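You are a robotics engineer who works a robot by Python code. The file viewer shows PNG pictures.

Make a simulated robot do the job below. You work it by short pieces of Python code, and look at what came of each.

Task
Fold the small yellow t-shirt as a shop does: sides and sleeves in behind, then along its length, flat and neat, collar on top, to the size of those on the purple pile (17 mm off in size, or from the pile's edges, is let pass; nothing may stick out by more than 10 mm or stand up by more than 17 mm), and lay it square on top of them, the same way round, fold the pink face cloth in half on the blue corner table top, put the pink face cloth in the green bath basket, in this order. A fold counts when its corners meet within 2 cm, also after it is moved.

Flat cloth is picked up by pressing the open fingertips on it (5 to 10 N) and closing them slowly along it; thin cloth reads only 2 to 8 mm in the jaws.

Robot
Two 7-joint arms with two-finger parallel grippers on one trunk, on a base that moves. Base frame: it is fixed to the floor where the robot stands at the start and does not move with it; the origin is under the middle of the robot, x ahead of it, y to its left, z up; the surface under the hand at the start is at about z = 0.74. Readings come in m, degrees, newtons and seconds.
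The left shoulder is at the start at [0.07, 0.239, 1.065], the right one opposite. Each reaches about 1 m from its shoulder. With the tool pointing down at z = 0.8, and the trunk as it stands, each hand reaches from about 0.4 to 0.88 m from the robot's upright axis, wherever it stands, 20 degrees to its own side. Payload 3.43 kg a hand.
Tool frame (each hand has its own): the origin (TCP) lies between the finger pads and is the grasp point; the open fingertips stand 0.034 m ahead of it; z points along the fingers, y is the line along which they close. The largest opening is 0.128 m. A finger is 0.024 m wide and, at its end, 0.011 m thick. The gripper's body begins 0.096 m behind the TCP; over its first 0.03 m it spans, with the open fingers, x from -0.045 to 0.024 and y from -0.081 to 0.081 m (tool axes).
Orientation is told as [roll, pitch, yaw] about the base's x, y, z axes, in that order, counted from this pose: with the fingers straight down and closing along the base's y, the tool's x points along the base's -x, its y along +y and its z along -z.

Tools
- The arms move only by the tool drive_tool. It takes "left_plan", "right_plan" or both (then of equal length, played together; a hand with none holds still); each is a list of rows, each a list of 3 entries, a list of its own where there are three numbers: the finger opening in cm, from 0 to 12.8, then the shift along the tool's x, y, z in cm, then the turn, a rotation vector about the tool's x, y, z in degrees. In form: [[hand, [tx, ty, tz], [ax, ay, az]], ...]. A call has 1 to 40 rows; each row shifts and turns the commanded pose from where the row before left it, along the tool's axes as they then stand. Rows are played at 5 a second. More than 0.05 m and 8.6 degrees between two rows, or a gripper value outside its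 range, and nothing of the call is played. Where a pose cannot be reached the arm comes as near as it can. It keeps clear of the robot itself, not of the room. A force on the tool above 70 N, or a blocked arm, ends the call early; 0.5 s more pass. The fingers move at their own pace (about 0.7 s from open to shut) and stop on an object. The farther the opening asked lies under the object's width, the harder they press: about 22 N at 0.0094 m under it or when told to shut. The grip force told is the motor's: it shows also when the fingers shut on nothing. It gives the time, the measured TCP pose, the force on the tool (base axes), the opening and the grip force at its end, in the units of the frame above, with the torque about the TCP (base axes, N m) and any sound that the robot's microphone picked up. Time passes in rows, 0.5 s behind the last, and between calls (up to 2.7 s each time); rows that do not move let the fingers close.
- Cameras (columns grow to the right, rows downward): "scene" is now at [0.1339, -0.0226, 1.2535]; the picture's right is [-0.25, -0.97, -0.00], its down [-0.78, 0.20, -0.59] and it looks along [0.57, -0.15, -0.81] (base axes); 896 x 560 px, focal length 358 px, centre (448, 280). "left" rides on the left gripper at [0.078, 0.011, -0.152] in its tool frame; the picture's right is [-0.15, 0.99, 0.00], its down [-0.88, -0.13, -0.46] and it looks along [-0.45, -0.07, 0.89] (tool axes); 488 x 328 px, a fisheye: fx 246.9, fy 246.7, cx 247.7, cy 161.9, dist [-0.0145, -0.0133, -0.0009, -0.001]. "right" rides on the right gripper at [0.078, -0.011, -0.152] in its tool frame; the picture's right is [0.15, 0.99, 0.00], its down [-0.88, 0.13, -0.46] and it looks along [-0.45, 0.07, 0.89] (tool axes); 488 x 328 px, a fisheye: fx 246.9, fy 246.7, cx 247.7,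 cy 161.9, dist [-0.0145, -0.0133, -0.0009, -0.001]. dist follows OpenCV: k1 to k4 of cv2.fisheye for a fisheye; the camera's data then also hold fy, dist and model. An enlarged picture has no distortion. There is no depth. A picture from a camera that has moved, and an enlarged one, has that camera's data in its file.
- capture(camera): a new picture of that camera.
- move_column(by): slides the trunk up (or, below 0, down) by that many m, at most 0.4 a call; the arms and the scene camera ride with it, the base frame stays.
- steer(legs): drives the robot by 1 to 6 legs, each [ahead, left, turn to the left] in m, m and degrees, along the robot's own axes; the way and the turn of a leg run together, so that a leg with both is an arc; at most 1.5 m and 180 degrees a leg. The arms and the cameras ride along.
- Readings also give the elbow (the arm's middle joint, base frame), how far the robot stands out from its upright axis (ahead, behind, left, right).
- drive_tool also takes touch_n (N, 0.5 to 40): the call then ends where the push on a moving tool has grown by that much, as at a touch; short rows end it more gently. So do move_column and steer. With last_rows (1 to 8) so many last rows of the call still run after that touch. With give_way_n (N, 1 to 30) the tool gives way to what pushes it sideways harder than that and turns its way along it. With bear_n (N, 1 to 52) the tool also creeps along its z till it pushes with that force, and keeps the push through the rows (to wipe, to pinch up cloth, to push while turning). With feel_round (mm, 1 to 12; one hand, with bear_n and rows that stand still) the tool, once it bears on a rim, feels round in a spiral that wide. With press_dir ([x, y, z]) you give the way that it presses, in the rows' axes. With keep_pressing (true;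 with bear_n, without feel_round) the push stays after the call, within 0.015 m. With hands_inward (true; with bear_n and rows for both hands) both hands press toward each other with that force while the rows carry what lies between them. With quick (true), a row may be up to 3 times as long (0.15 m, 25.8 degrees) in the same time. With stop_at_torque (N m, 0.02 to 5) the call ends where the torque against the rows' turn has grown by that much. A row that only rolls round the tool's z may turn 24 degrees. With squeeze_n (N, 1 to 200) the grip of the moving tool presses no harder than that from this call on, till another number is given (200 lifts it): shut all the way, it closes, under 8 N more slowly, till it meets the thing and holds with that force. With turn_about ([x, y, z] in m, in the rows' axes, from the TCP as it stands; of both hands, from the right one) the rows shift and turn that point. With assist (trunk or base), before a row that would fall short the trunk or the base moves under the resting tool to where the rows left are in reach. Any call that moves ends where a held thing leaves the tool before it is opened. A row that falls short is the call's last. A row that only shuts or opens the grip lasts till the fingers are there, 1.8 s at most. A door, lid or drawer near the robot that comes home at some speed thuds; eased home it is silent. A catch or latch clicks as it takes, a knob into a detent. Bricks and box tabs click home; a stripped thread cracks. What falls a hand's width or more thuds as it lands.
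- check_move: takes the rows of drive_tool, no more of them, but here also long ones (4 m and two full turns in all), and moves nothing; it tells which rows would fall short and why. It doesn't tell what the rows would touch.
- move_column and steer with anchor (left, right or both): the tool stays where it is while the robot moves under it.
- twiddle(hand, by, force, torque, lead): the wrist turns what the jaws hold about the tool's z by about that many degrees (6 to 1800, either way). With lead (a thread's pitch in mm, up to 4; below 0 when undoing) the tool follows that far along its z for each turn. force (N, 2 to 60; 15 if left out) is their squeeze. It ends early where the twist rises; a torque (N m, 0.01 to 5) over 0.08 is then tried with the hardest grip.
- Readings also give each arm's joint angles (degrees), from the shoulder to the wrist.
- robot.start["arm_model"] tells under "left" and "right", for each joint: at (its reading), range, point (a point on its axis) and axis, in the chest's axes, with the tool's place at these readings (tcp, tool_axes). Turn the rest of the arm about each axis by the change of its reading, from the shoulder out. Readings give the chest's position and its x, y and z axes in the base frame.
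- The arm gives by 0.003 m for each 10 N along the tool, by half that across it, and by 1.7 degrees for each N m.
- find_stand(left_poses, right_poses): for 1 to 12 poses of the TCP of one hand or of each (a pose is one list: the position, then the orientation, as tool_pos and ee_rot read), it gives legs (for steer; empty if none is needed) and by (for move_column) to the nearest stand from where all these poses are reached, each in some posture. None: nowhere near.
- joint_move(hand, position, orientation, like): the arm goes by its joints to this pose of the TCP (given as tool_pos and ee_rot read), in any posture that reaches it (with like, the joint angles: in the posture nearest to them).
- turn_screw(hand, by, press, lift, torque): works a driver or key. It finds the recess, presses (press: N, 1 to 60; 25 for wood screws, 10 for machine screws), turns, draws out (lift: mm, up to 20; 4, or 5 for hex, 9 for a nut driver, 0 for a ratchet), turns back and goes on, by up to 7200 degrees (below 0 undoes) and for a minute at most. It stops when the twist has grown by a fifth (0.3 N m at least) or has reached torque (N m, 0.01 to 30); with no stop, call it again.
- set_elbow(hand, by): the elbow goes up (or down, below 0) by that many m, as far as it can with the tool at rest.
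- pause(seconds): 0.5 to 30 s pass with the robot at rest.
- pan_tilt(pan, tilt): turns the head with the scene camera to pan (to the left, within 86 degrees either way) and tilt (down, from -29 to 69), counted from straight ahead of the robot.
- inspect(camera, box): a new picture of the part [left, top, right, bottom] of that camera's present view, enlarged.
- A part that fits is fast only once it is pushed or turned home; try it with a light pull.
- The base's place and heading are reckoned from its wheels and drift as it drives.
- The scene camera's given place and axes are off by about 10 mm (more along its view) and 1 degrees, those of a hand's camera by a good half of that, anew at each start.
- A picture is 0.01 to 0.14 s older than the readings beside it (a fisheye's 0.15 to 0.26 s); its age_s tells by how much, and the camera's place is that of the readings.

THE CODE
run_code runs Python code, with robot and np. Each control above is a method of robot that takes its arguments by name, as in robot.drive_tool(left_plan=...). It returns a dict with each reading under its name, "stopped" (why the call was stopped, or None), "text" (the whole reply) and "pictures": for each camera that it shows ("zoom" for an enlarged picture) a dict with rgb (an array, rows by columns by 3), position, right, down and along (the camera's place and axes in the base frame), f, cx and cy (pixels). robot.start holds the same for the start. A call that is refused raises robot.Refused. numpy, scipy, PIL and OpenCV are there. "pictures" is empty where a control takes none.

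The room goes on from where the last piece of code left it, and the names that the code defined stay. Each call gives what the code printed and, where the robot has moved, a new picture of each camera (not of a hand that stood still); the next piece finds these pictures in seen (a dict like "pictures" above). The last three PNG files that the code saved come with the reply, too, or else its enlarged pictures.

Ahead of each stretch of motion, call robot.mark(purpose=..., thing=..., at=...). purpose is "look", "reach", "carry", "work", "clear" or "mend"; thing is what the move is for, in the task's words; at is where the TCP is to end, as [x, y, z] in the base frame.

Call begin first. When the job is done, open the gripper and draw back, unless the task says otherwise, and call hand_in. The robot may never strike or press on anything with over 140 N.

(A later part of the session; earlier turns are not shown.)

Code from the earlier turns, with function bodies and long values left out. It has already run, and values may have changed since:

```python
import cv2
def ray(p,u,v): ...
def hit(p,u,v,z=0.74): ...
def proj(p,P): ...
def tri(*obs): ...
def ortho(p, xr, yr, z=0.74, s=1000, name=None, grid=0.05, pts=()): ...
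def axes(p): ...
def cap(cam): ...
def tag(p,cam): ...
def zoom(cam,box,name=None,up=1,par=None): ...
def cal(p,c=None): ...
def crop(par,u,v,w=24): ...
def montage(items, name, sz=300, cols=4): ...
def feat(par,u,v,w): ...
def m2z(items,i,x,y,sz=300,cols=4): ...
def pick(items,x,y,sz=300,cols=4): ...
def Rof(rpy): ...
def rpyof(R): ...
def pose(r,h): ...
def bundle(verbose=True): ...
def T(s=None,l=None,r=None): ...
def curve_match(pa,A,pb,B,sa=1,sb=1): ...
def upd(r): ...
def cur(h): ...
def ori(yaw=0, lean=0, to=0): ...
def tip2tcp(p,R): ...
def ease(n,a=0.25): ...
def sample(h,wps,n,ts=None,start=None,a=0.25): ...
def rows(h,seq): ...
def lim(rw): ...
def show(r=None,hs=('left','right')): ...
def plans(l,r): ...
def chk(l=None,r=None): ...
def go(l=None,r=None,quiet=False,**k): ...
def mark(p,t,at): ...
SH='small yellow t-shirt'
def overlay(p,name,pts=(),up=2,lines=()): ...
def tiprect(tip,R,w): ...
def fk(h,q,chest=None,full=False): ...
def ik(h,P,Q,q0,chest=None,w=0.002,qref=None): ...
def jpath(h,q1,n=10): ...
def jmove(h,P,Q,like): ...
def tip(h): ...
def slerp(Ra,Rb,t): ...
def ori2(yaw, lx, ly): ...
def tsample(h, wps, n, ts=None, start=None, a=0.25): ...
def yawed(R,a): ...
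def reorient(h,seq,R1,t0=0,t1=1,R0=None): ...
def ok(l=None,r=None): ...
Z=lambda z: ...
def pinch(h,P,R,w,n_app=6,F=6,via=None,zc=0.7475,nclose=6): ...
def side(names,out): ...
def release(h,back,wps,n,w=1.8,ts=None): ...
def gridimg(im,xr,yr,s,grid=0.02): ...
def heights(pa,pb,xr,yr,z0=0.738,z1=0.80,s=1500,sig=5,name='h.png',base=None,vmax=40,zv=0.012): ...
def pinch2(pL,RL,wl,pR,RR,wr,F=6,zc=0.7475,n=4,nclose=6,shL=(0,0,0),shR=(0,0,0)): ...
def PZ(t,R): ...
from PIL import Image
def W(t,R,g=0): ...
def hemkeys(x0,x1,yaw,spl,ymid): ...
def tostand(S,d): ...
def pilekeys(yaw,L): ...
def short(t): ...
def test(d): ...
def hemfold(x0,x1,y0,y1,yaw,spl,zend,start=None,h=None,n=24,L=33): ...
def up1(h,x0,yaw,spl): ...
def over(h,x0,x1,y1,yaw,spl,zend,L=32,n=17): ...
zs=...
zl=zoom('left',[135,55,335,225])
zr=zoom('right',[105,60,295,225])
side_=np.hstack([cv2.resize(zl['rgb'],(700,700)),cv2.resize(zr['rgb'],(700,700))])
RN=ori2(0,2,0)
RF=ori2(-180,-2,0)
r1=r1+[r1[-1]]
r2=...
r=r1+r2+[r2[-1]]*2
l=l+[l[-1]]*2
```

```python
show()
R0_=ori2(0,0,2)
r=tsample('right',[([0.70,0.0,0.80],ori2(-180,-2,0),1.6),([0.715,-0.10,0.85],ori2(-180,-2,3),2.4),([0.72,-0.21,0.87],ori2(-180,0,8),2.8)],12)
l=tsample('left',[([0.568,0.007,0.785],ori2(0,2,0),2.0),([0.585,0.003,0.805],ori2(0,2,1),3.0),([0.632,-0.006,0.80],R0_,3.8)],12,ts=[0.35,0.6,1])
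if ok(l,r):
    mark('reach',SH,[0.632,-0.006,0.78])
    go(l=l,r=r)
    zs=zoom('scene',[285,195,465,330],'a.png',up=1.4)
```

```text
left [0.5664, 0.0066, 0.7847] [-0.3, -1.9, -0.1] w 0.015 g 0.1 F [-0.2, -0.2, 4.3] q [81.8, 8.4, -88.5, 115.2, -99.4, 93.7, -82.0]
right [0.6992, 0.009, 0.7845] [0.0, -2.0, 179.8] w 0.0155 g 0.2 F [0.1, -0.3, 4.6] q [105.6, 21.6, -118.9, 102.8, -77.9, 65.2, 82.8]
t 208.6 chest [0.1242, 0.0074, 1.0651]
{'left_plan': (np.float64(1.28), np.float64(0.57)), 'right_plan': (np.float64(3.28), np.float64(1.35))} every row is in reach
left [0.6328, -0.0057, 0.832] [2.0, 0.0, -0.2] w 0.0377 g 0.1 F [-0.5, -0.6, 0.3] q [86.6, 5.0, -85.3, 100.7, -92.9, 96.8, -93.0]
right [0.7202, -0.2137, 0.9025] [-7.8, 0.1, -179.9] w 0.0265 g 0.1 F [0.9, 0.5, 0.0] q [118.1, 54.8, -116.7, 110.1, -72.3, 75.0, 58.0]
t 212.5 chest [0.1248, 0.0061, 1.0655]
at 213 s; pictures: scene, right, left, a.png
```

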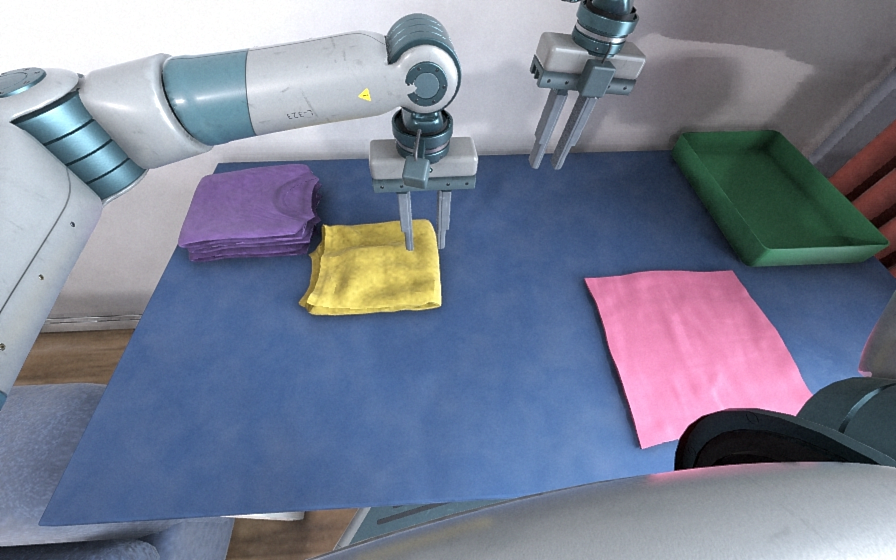

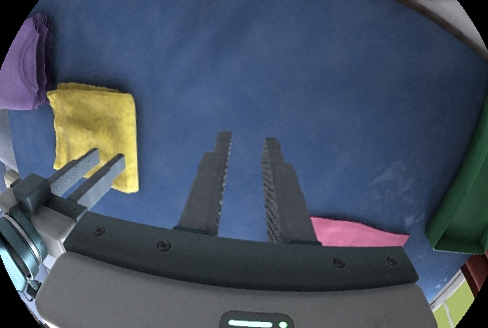

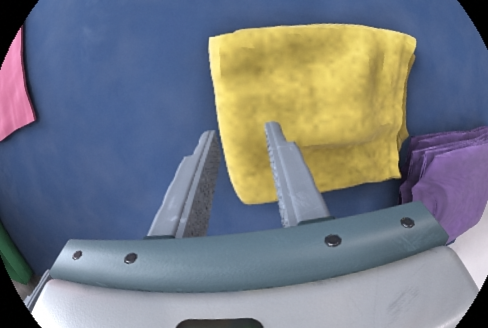

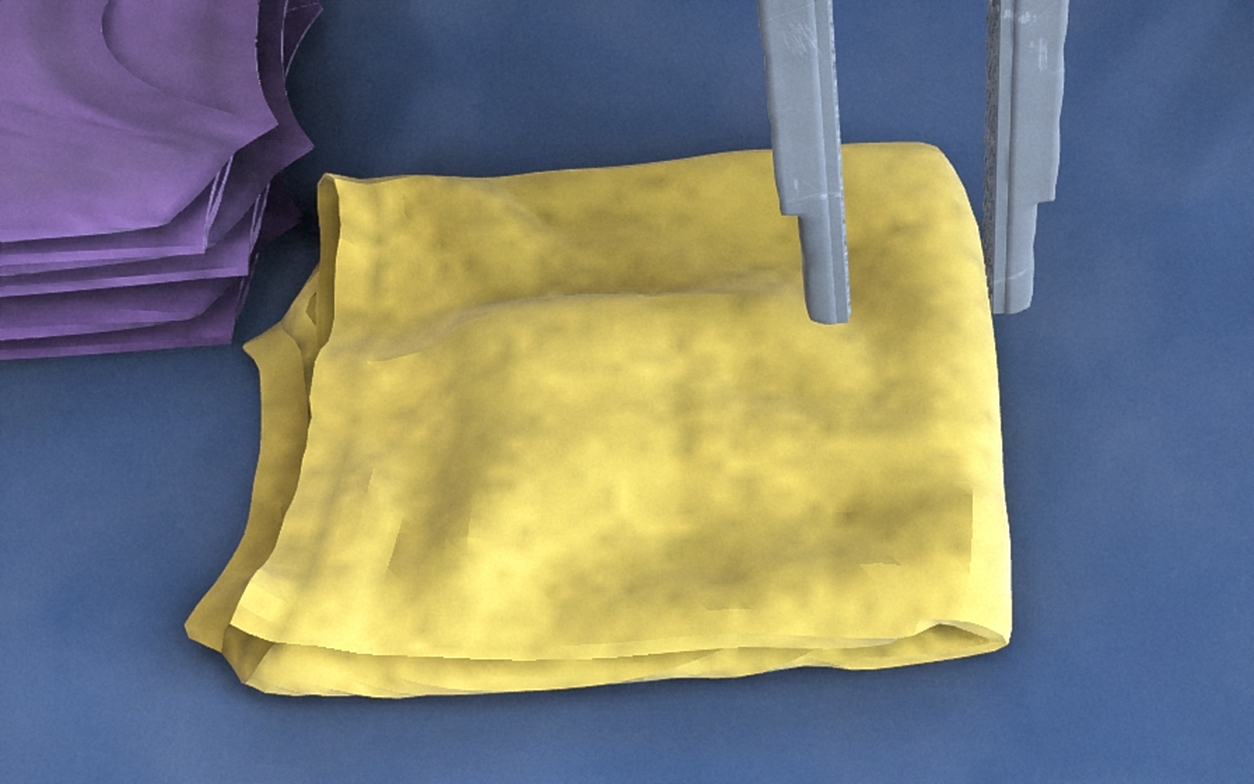

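```python
zl=zoom('left',[195,10,430,215]);zr=zoom('right',[35,70,155,205])
heights(cal(zs),cal(zl),(0.52,0.76),(-0.05,0.22),name='a.png',s=1200,vmax=50,zv=0.012,z1=0.80)
ortho(cal(zs),(0.52,0.76),(-0.05,0.22),0.753,2000,'b.png',0.02);ortho(cal(zr),(0.52,0.76),(-0.05,0.22),0.753,2000,'c.png',0.02)
Image.fromarray(np.hstack([np.array(Image.open('b.png')),np.array(Image.open('c.png'))])).save('b.png')
zp=zoom('scene',[170,150,335,275],'c.png',up=1.5)
```

```text
at 213 s; pictures: a.png, b.png, c.png
```

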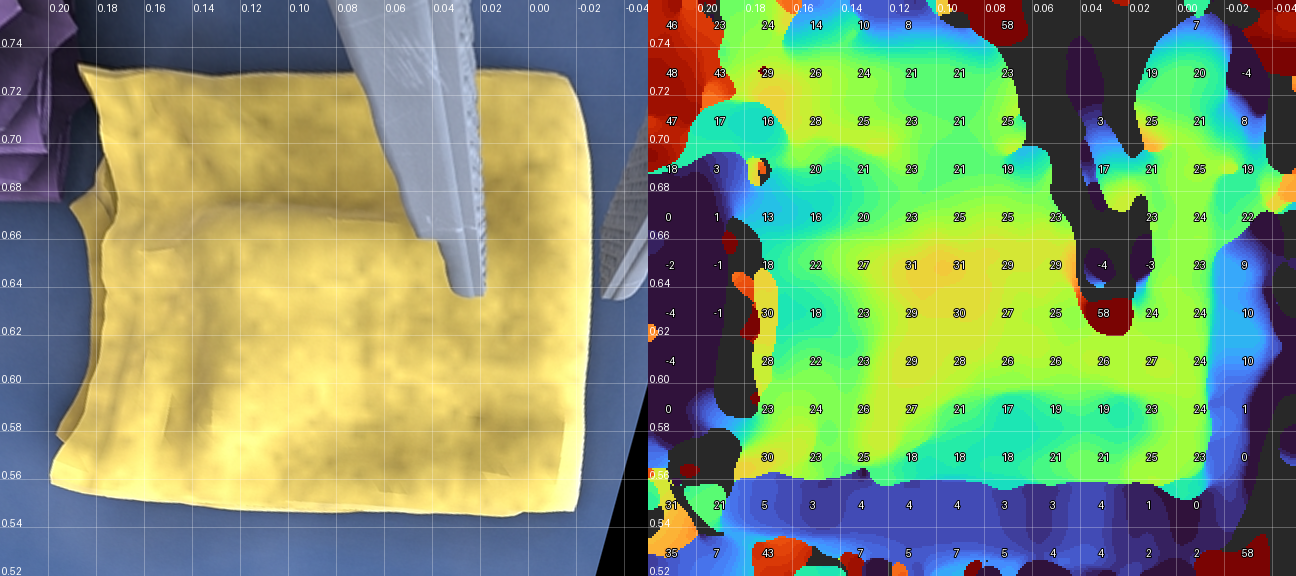

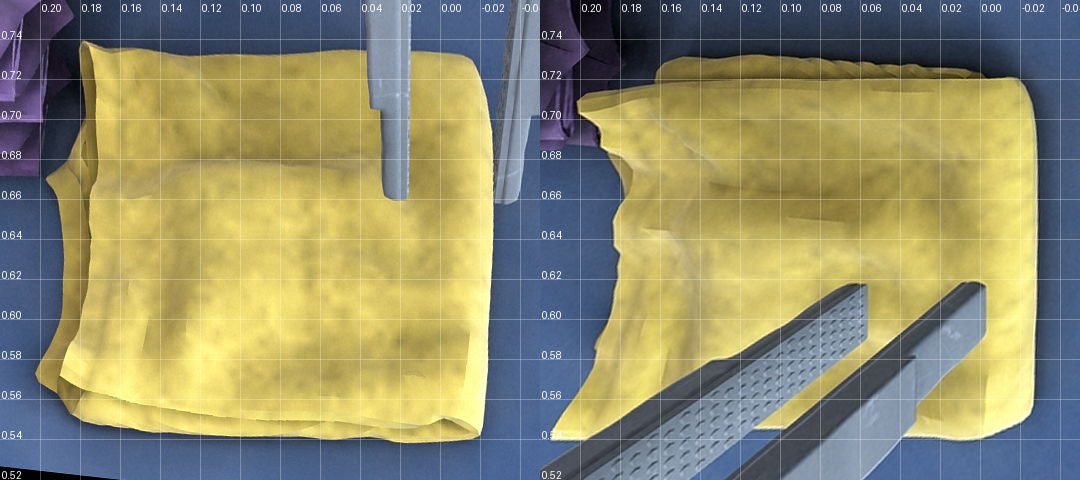

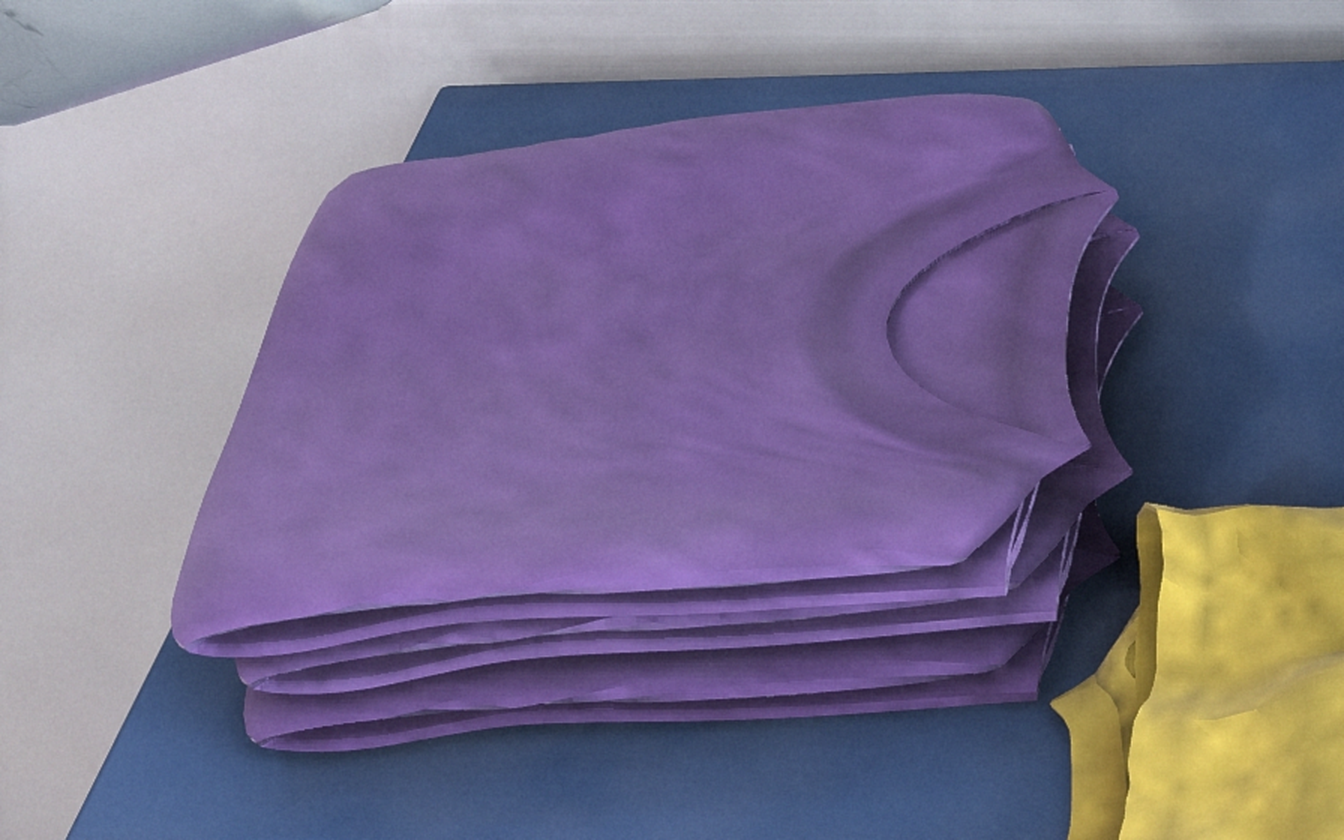

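```python
show()
zp=zoom('scene',[170,150,335,275])
zpl=zoom('left',[380,110,488,255]);zpr=zoom('right',[0,5,75,125])
ims=[]
for z_ in (zp,zpl,zpr):
    ortho(cal(z_),(0.65,0.90),(0.16,0.42),0.792,1900,'a.png',0.02);ims.append(np.array(Image.open('a.png')))
Image.fromarray(np.hstack(ims)).save('a.png')
c=cal(zp)
# near-side layer corners seen in the enlarged picture (coordinates of the 1.5x picture)
for nm,(u,v,z) in {'bottom hem near':(1037,698,0.742),'bottom fold near':(250,742,0.746),'top shoulder near':(965,563,0.793),'top hem near':(1005,595,0.781),'top fold near':(173,635,0.788),'top collar near':(1090,448,0.792),'top collar far':(1118,193,0.792),'top fold far':(335,185,0.792),'top shoulder far':(1040,103,0.795)}.items():
    print(nm,np.round(hit(c,u/1.5,v/1.5,z),4))
```

```text
left [0.6328, -0.0057, 0.832] [2.0, 0.0, -0.2] w 0.0377 g 0.1 F [-0.5, -0.6, 0.3] q [86.6, 5.0, -85.3, 100.7, -92.9, 96.8, -93.0]
right [0.7202, -0.2137, 0.9025] [-7.8, 0.1, -179.9] w 0.0265 g 0.1 F [0.9, 0.5, 0.0] q [118.1, 54.8, -116.7, 110.1, -72.3, 75.0, 58.0]
t 212.5 chest [0.1248, 0.0061, 1.0655]
bottom hem near [0.6821 0.2051 0.742 ]
bottom fold near [0.6861 0.4036 0.746 ]
top shoulder near [0.6838 0.2068 0.793 ]
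top hem near [0.6832 0.2009 0.781 ]
top fold near [0.6857 0.3978 0.788 ]
top collar near [0.7217 0.1803 0.792 ]
top collar far [0.8224 0.1823 0.792 ]
top fold far [0.8496 0.4012 0.792 ]
top shoulder far [0.8611 0.207  0.795 ]
at 213 s; pictures: a.png
```

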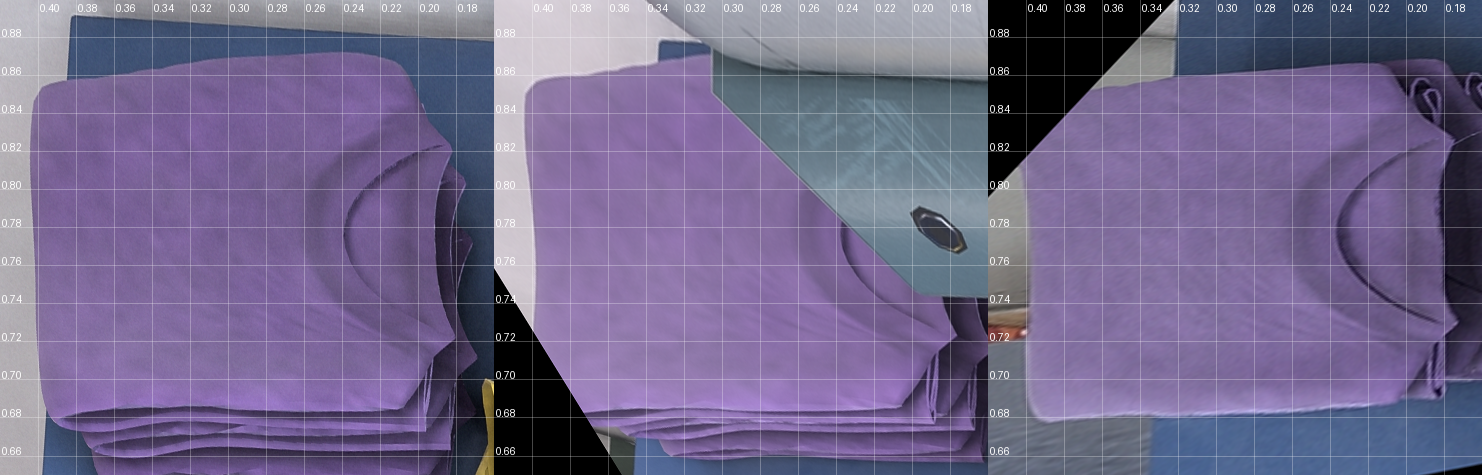

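```python
XP=0.772;ZP=0.797
def liftpath(start=None,n=20):
    return tsample('left',[([0.635,0.015,0.795],ori2(0,0,0),0),([0.636,0.065,0.885],ori2(0,0,0),0),([0.645,0.105,0.965],ori2(0,0,0),0),([0.70,0.118,1.005],ori2(0,0,0),0),([XP,0.125,0.995],ori2(0,0,0),0)],n,start=start)
def drape(start=None,n=20,x=XP,yend=0.377,L=50):
    K=[(0.165,0.163,0),(0.20,0.155,5),(0.24,0.143,12),(0.283,0.118,21),(0.315,0.09,30),(0.34,0.06,40),(0.358,0.034,L-2),(yend,0.019,L)]
    return tsample('left',[([x,y,ZP+h],ori2(0,0,-a),0) for y,h,a in K],n,start=start)
s0=tsample('left',[([0.635,-0.003,0.744],ori2(0,0,2),0)],2)
s1=liftpath(s0[-1],14);s2=drape(s1[-1],16)
s3=tsample('left',[([XP,0.415,0.83],ori2(0,0,-50),2.4),([XP,0.42,0.88],ori2(0,0,-35),2.4)],4,start=s2[-1])
S=s0+s1+s2+s3
for d in [(0,0,0,0),(0,0,0,-0.05),(0,0,0,-0.08),(0,0.04,0,0)]:
    print(d,robot.check_move(**plans(tostand(S,d),None))['text'][:260])
```

```text
(0, 0, 0, 0) every row is in reach
(0, 0, 0, -0.05) every row is in reach
(0, 0, 0, -0.08) every row is in reach
(0, 0.04, 0, 0) every row is in reach
at 213 s; pictures: scene
```

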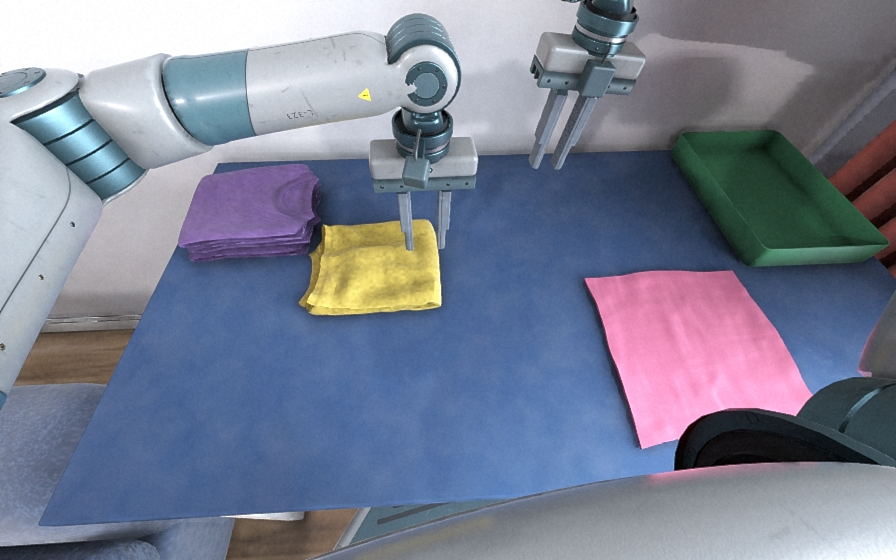

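```python
mark('reach',SH,[0.635,-0.003,0.779])
Rg=ori2(0,0,2);w=3.5
go(l=tsample('left',[([0.635,-0.0125,0.775],Rg,w),([0.635,-0.0125,0.7485],Rg,w)],6),quiet=True)
pp,Q=cur('left');sh=np.array([0,0.010,0]);ws=[3.1,2.7,2.3,1.9,1.55,1.2,0]
s=[(pp,Q,w)]*3+[(pp+sh*(i+1)/len(ws),Q,g) for i,g in enumerate(ws)]+[(pp+sh,Q,0)]
go(l=s,bear_n=6);print(tip('left'))
zoom('left',[150,0,430,230],'a.png',up=1.3);zoom('scene',[285,195,465,330],'b.png',up=1.3);zoom('right',[35,70,165,205],'c.png',up=1.4);
```

```text
left [0.6344, -0.005, 0.7791] [2.0, 0.0, 0.2] w 0.007 g 9.4 F [0.1, -2.7, 6.3] q [82.7, 5.2, -88.9, 99.9, -97.5, 93.6, -93.5]
t 216.9 chest [0.1243, 0.0059, 1.0655]
[ 0.6344 -0.0038  0.7451]
at 217 s; pictures: scene, left, a.png, b.png, c.png
```

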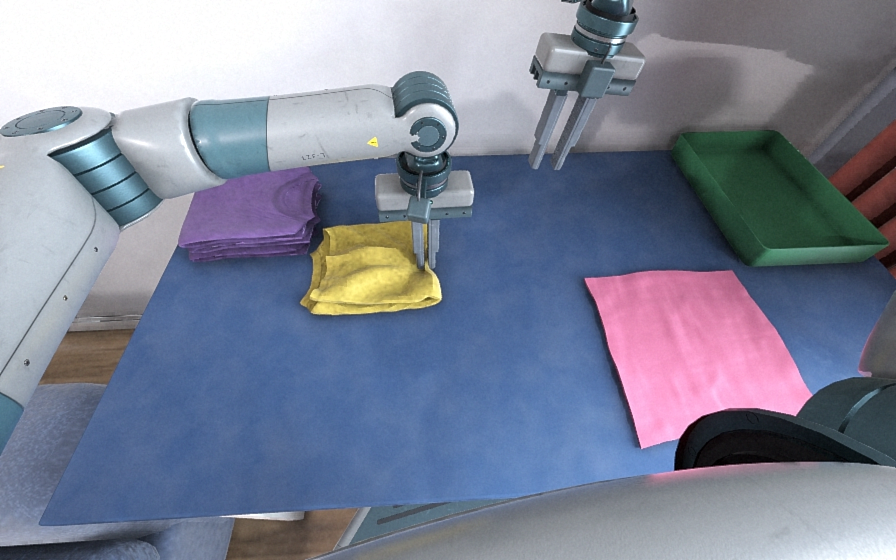

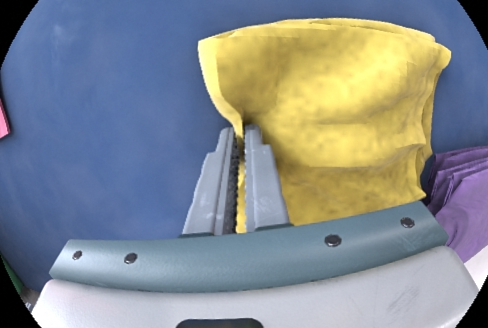

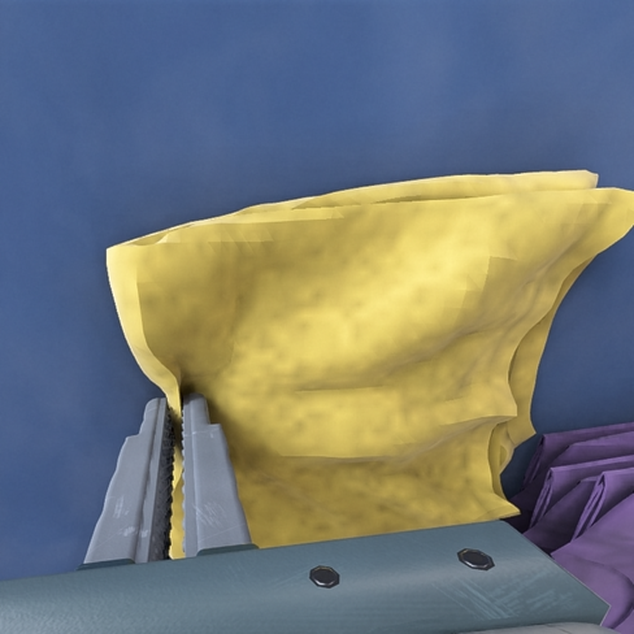

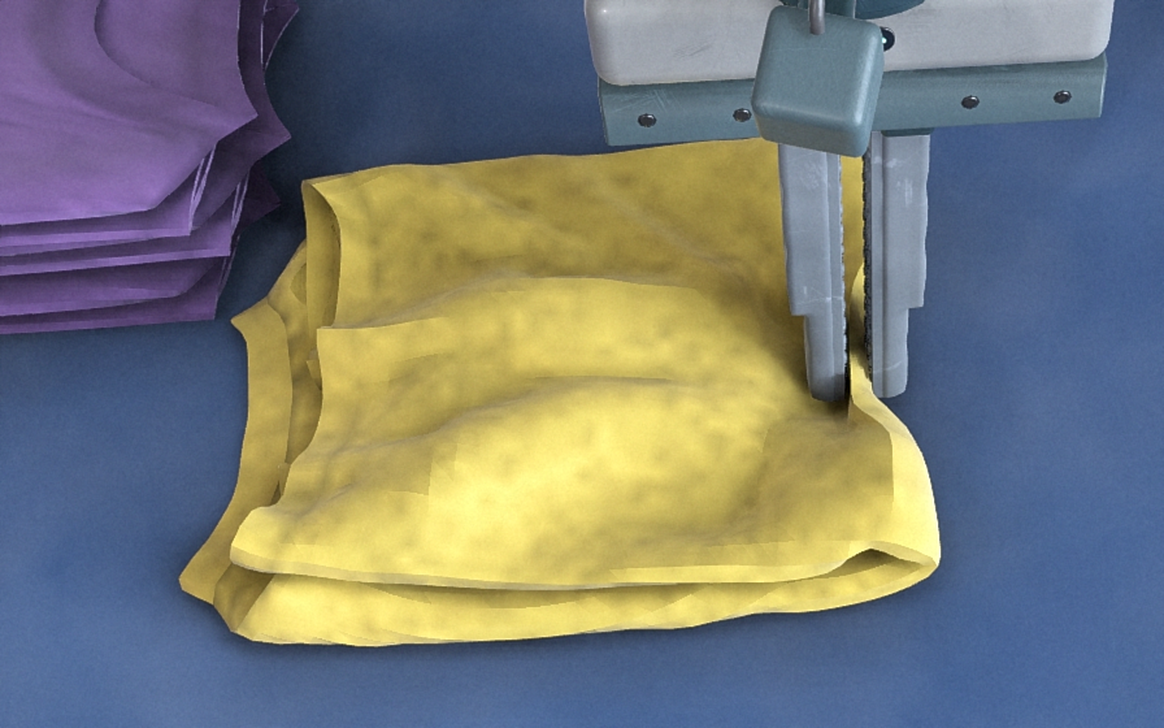

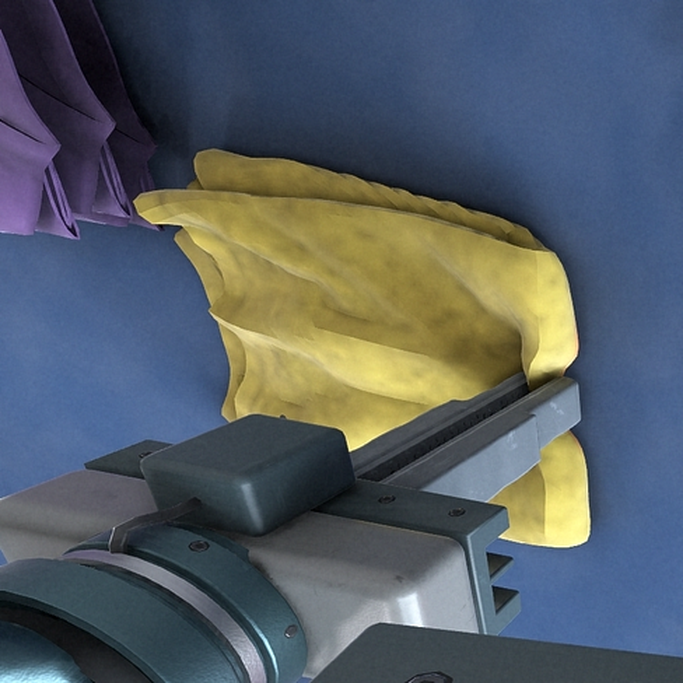

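```python
l=liftpath(n=24)
if ok(l):
    mark('carry',SH,[XP,0.40,0.84])
    go(l=l)
    zoom('left',[120,20,380,240],'a.png',up=1.3);zoom('scene',[180,20,460,300],'b.png',up=1.6);zoom('right',[0,20,165,260],'c.png',up=1.4);
```

```text
{'left_plan': (np.float64(2.29), np.float64(0.57))} every row is in reach
left [0.772, 0.1254, 1.0275] [0.4, -0.1, 0.2] w 0.0045 g 22.3 F [-0.5, -0.6, -0.9] q [106.6, 12.4, -85.9, 73.0, -76.9, 102.0, -125.6]
t 222.6 chest [0.125, 0.0065, 1.0658]
at 223 s; pictures: scene, left, a.png, b.png, c.png
```

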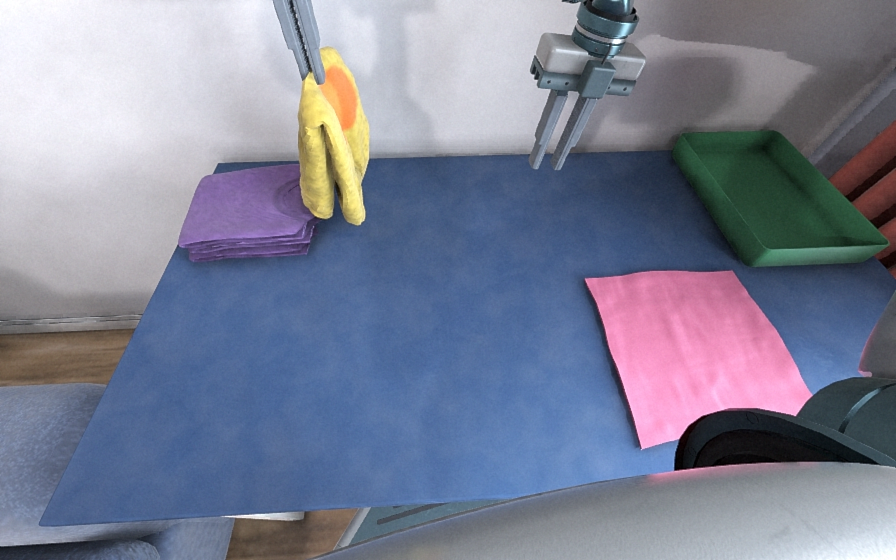

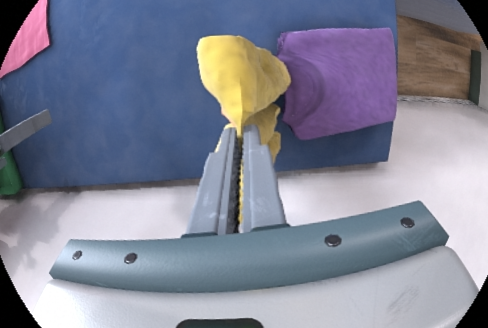

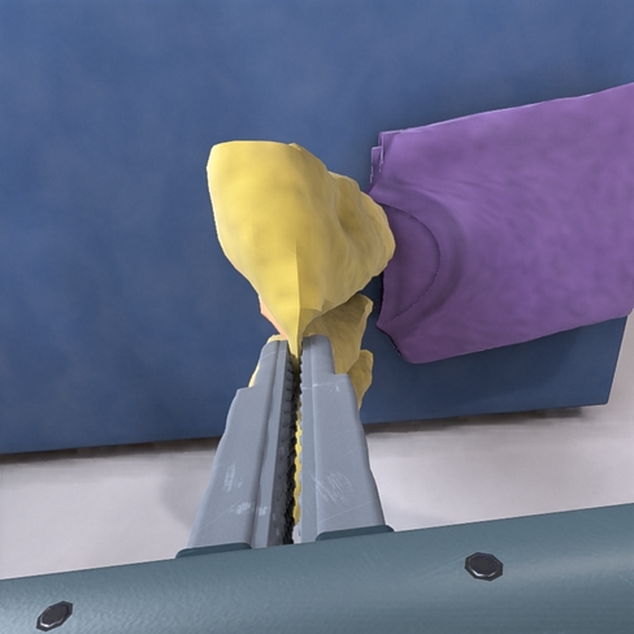

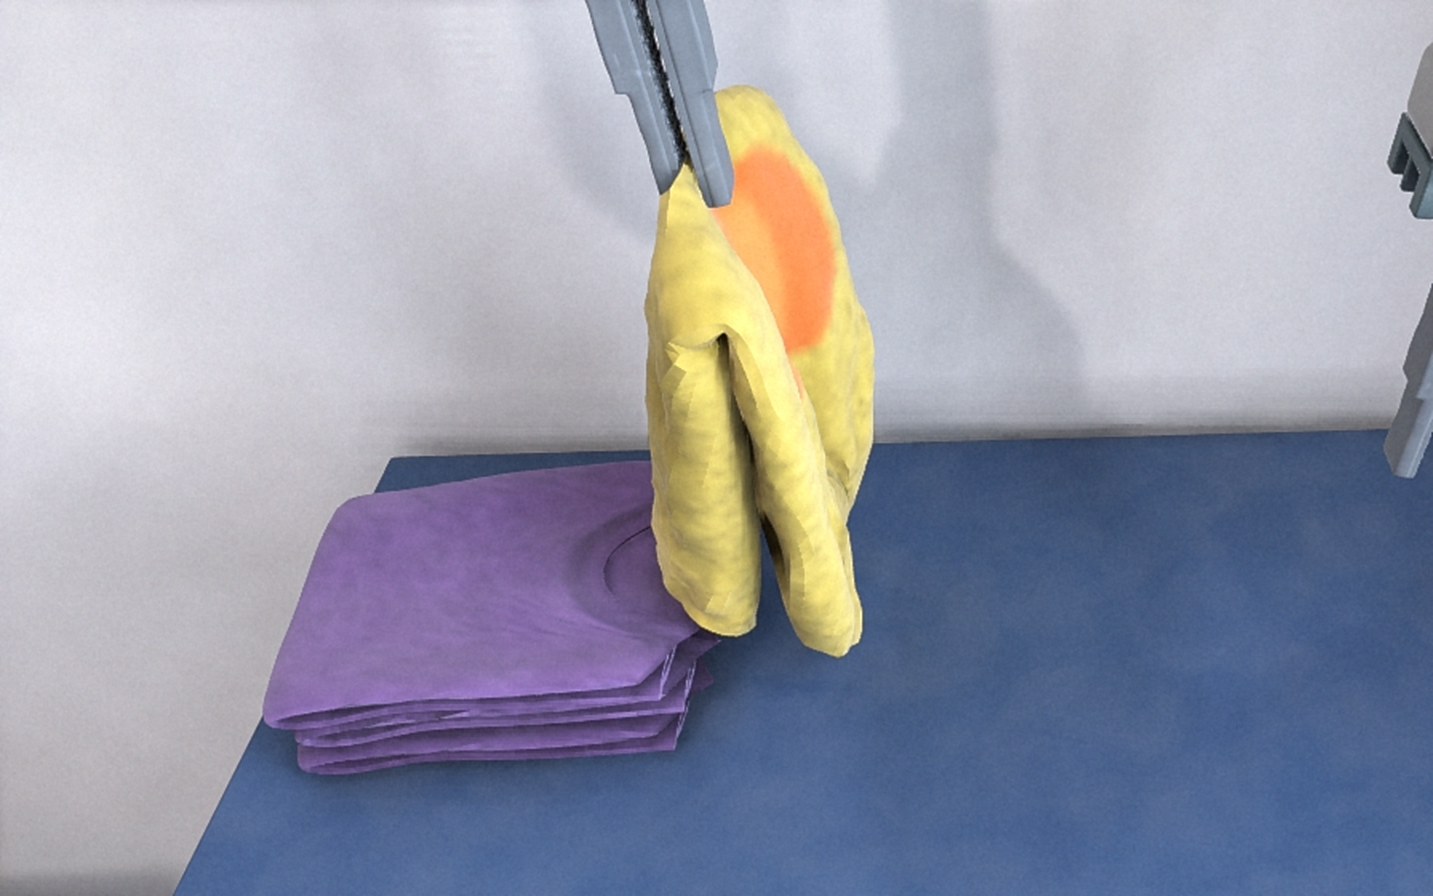

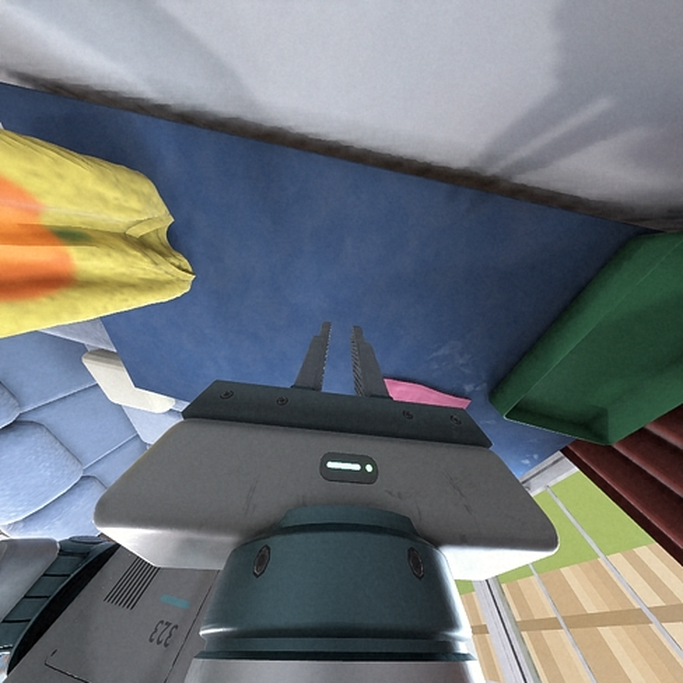

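```python
pr=cap('right');Image.fromarray(pr['rgb']).resize((976,656),Image.LANCZOS).save('a.png')
zr=zoom('right',[0,40,70,160],'b.png',up=2,par=pr)
zs=zoom('scene',[270,35,400,235],'c.png',up=1.6)
print(cal(zr)['position'],cal(zs)['position'],zs['rgb'].shape,zr['rgb'].shape)
```

```text
[ 0.8032 -0.223   1.0583] [0.2548 0.0042 1.2382] (560, 896, 3) (488, 488, 3)
at 223 s; pictures: a.png, b.png, c.png
```

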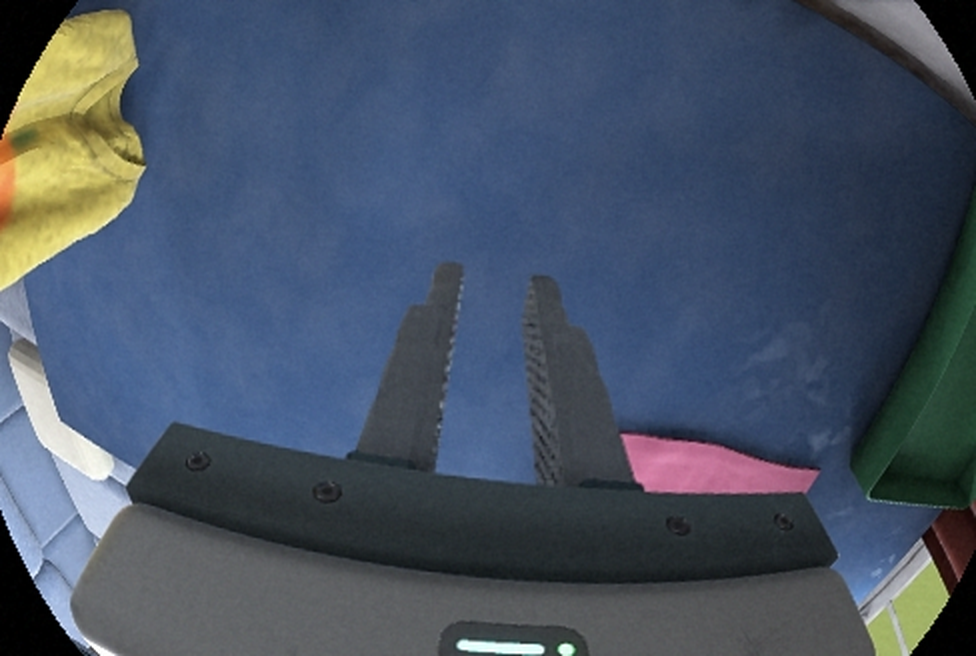

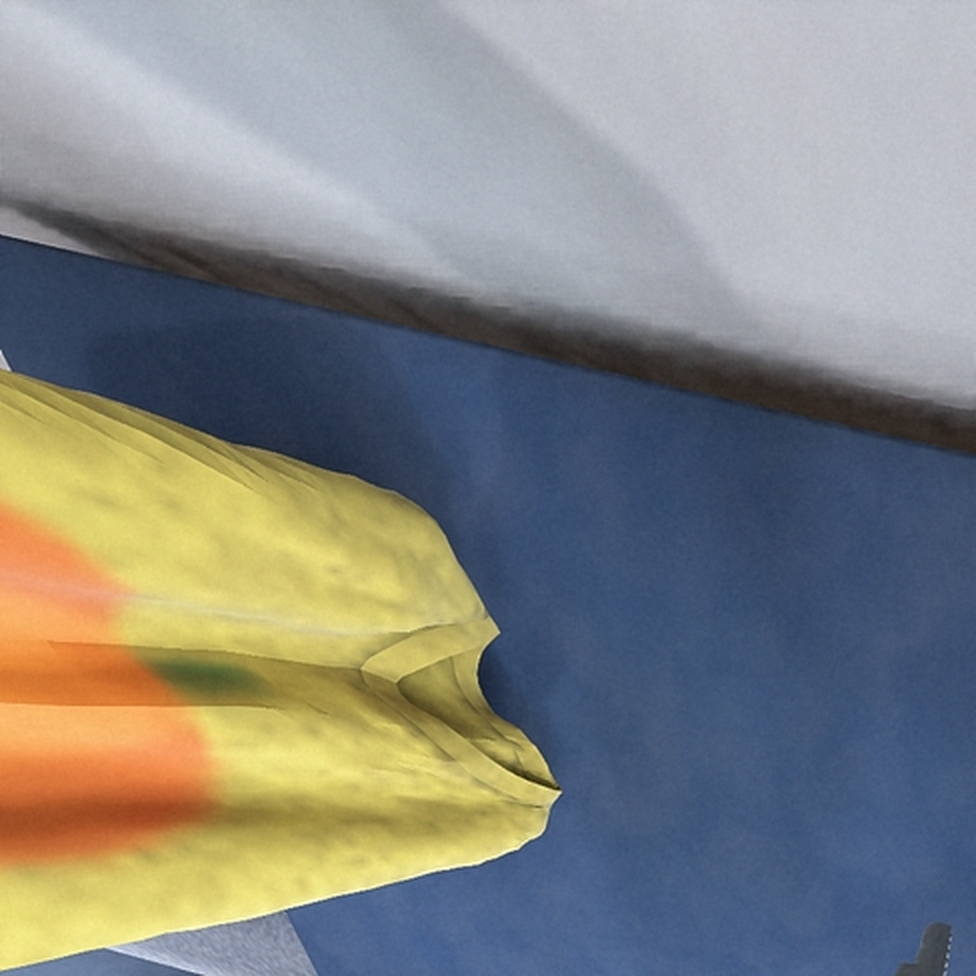

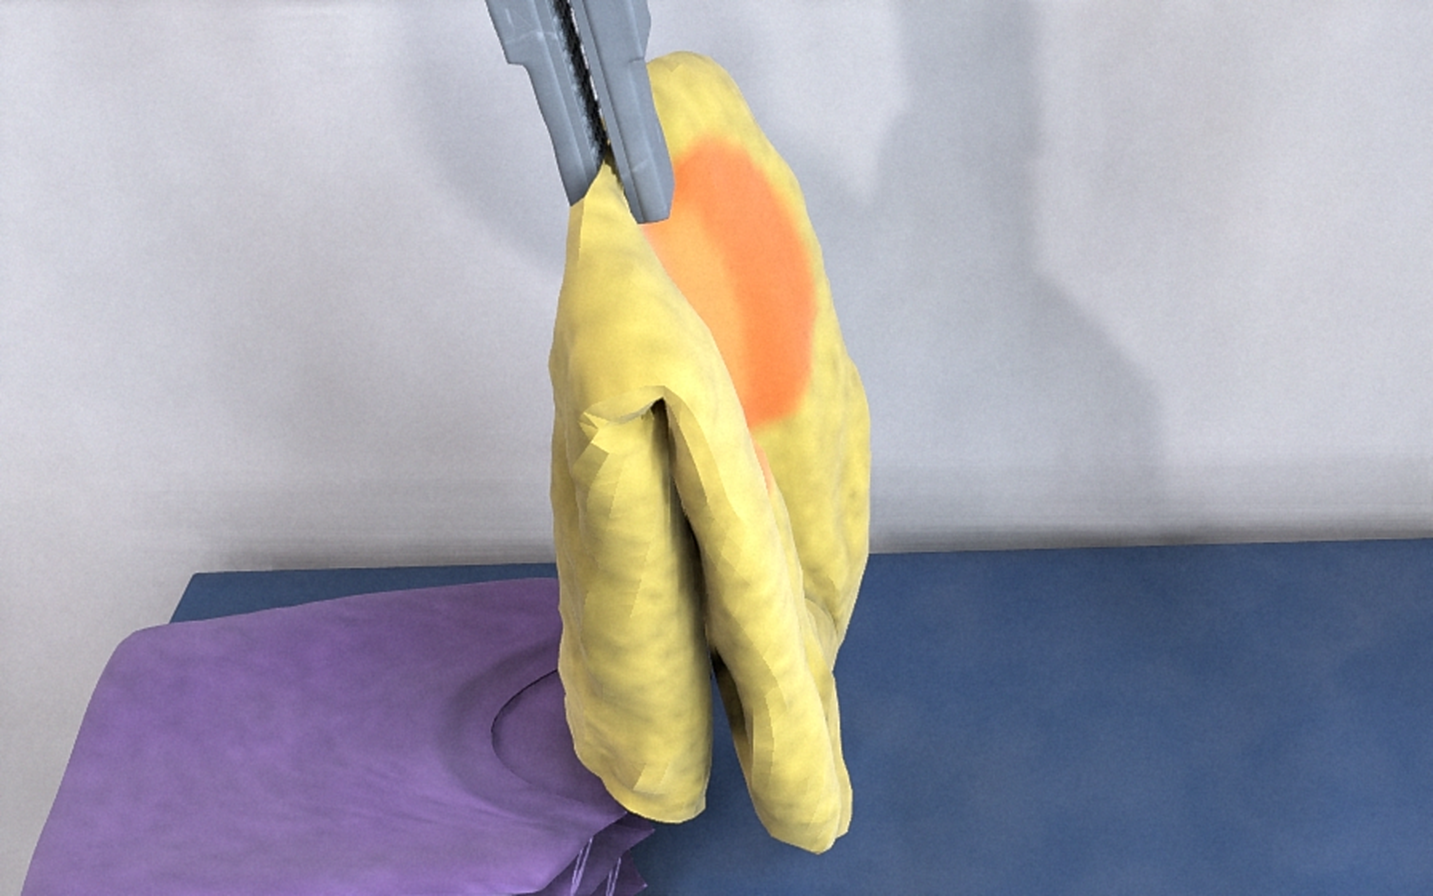

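```python
def hity(c,u,v,y):
    d=ray(c,u,v);d=np.array(d[-1]) if isinstance(d,tuple) else np.array(d);o=np.array(c['position']);return o+d*(y-o[1])/d[1]
cr=cal(zr);cs=cal(zs)
for nm,(u,v) in {'far tip':(498,632),'near tip':(560,793),'far sh':(420,510),'near sh':(480,862),'neck':(365,668)}.items():
    print(nm,[np.round(hity(cr,u/2,v/2,y),3) for y in (0.08,0.10,0.12)])
print('near tip',tri([(cr,560/2,793/2),(cs,850/1.6,830/1.6)]) if 0 else '')
def tri2(a,ua,b,ub):
    A=np.zeros((3,3));B=np.zeros(3)
    for c,uv in((a,ua),(b,ub)):
        d=ray(c,*uv);d=np.array(d[-1]) if isinstance(d,tuple) else np.array(d);d=d/np.linalg.norm(d);M=np.eye(3)-np.outer(d,d);A+=M;B+=M@np.array(c['position'])
    P=np.linalg.solve(A,B);return np.round(P,4),np.round(proj(a,P)-ua,1),np.round(proj(b,P)-ub,1)
print('near tip',tri2(cr,np.array([560,793])/2,cs,np.array([850,830])/1.6))
print('near sh',tri2(cr,np.array([480,862])/2,cs,np.array([822,852])/1.6))
zl=zoom('left',[180,20,310,190],'a.png',up=2)
for nm,(u,v) in {'hem near low':(695,820),'fold near':(660,400)}.items():
    print(nm,[np.round(hit(cs,u/1.6,v/1.6,z),3) for z in ((0.80,0.81,0.82) if 'hem' in nm else (0.96,0.97,0.98,0.99))])
```

```text
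far tip [array([0.819, 0.08 , 0.795]), array([0.82 , 0.1  , 0.778]), array([0.821, 0.12 , 0.76 ])]
near tip [array([0.737, 0.08 , 0.783]), array([0.732, 0.1  , 0.765]), array([0.728, 0.12 , 0.746])]
far sh [array([0.86 , 0.08 , 0.816]), array([0.864, 0.1  , 0.8  ]), array([0.867, 0.12 , 0.784])]
near sh [array([0.704, 0.08 , 0.839]), array([0.697, 0.1  , 0.824]), array([0.691, 0.12 , 0.81 ])]
neck [array([0.793, 0.08 , 0.857]), array([0.792, 0.1  , 0.844]), array([0.792, 0.12 , 0.83 ])]
near tip 
near tip (array([0.7322, 0.1004, 0.764 ]), array([0.1, 0.1]), array([-0.1, -0.1]))
near sh (array([0.6879, 0.1084, 0.8082]), array([10.4,  3.5]), array([-11.6, -11.8]))
hem near low [array([0.707, 0.151, 0.8  ]), array([0.697, 0.148, 0.81 ]), array([0.687, 0.145, 0.82 ])]
fold near [array([0.722, 0.121, 0.96 ]), array([0.706, 0.117, 0.97 ]), array([0.689, 0.113, 0.98 ]), array([0.672, 0.108, 0.99 ])]
at 223 s; pictures: a.png
```

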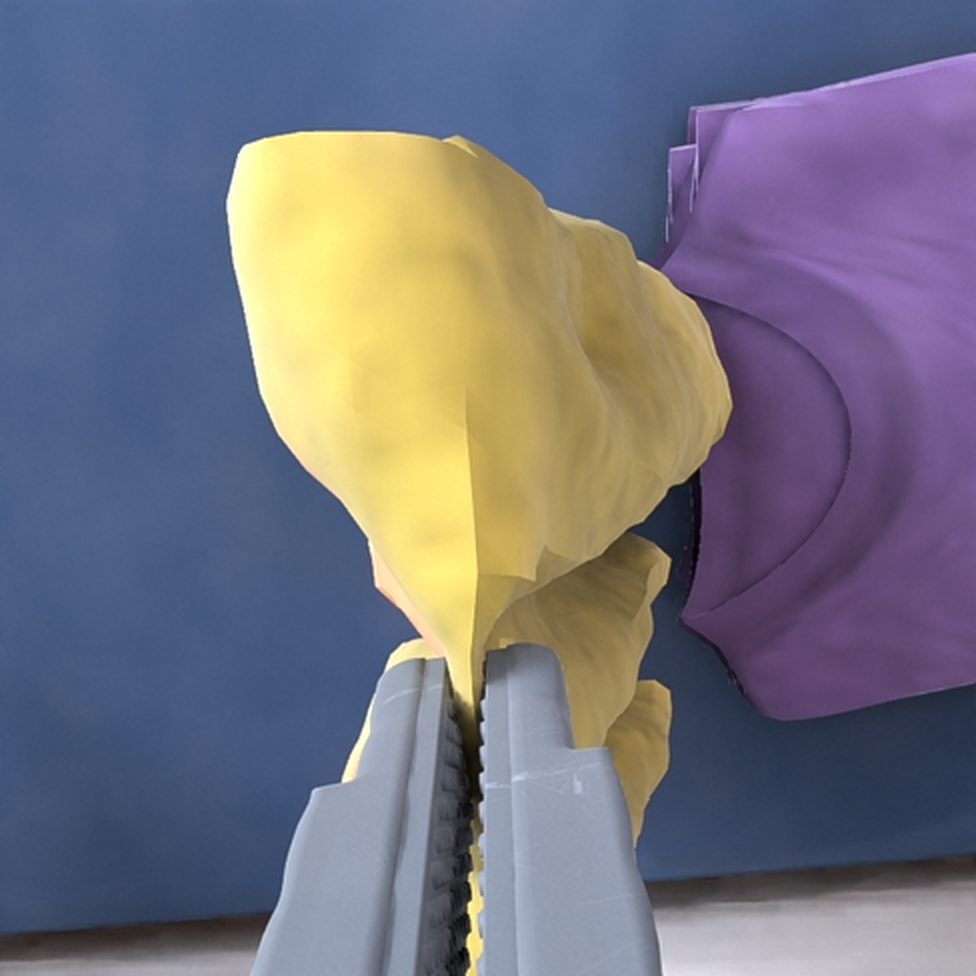

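```python
XP=0.771
K=[(0.168,0.182,0),(0.214,0.165,8),(0.263,0.133,19),(0.298,0.10,29),(0.326,0.067,39),(0.347,0.038,47),(0.372,0.024,50)]
l=tsample('left',[([XP,y,ZP+h],ori2(0,0,-a),0) for y,h,a in K],26)
if ok(l):
    mark('carry',SH,l[-1][0])
    go(l=l)
    zs=zoom('scene',[170,130,360,280],'a.png',up=1.5);zl=zoom('left',[70,0,330,250],'b.png',up=1.8);zr=zoom('right',[0,5,85,125],'c.png',up=1.5)
```

```text
{'left_plan': (np.float64(1.82), np.float64(2.82))} every row is in reach
left [0.7713, 0.3981, 0.8412] [-50.2, 0.2, -0.1] w 0.0043 g 21.9 F [-1.1, -0.9, -0.9] q [68.3, 42.2, -55.1, 59.8, -63.7, 93.3, -172.0]
t 229.0 chest [0.1246, 0.0079, 1.0662]
at 230 s; pictures: scene, left, a.png, b.png, c.png
```

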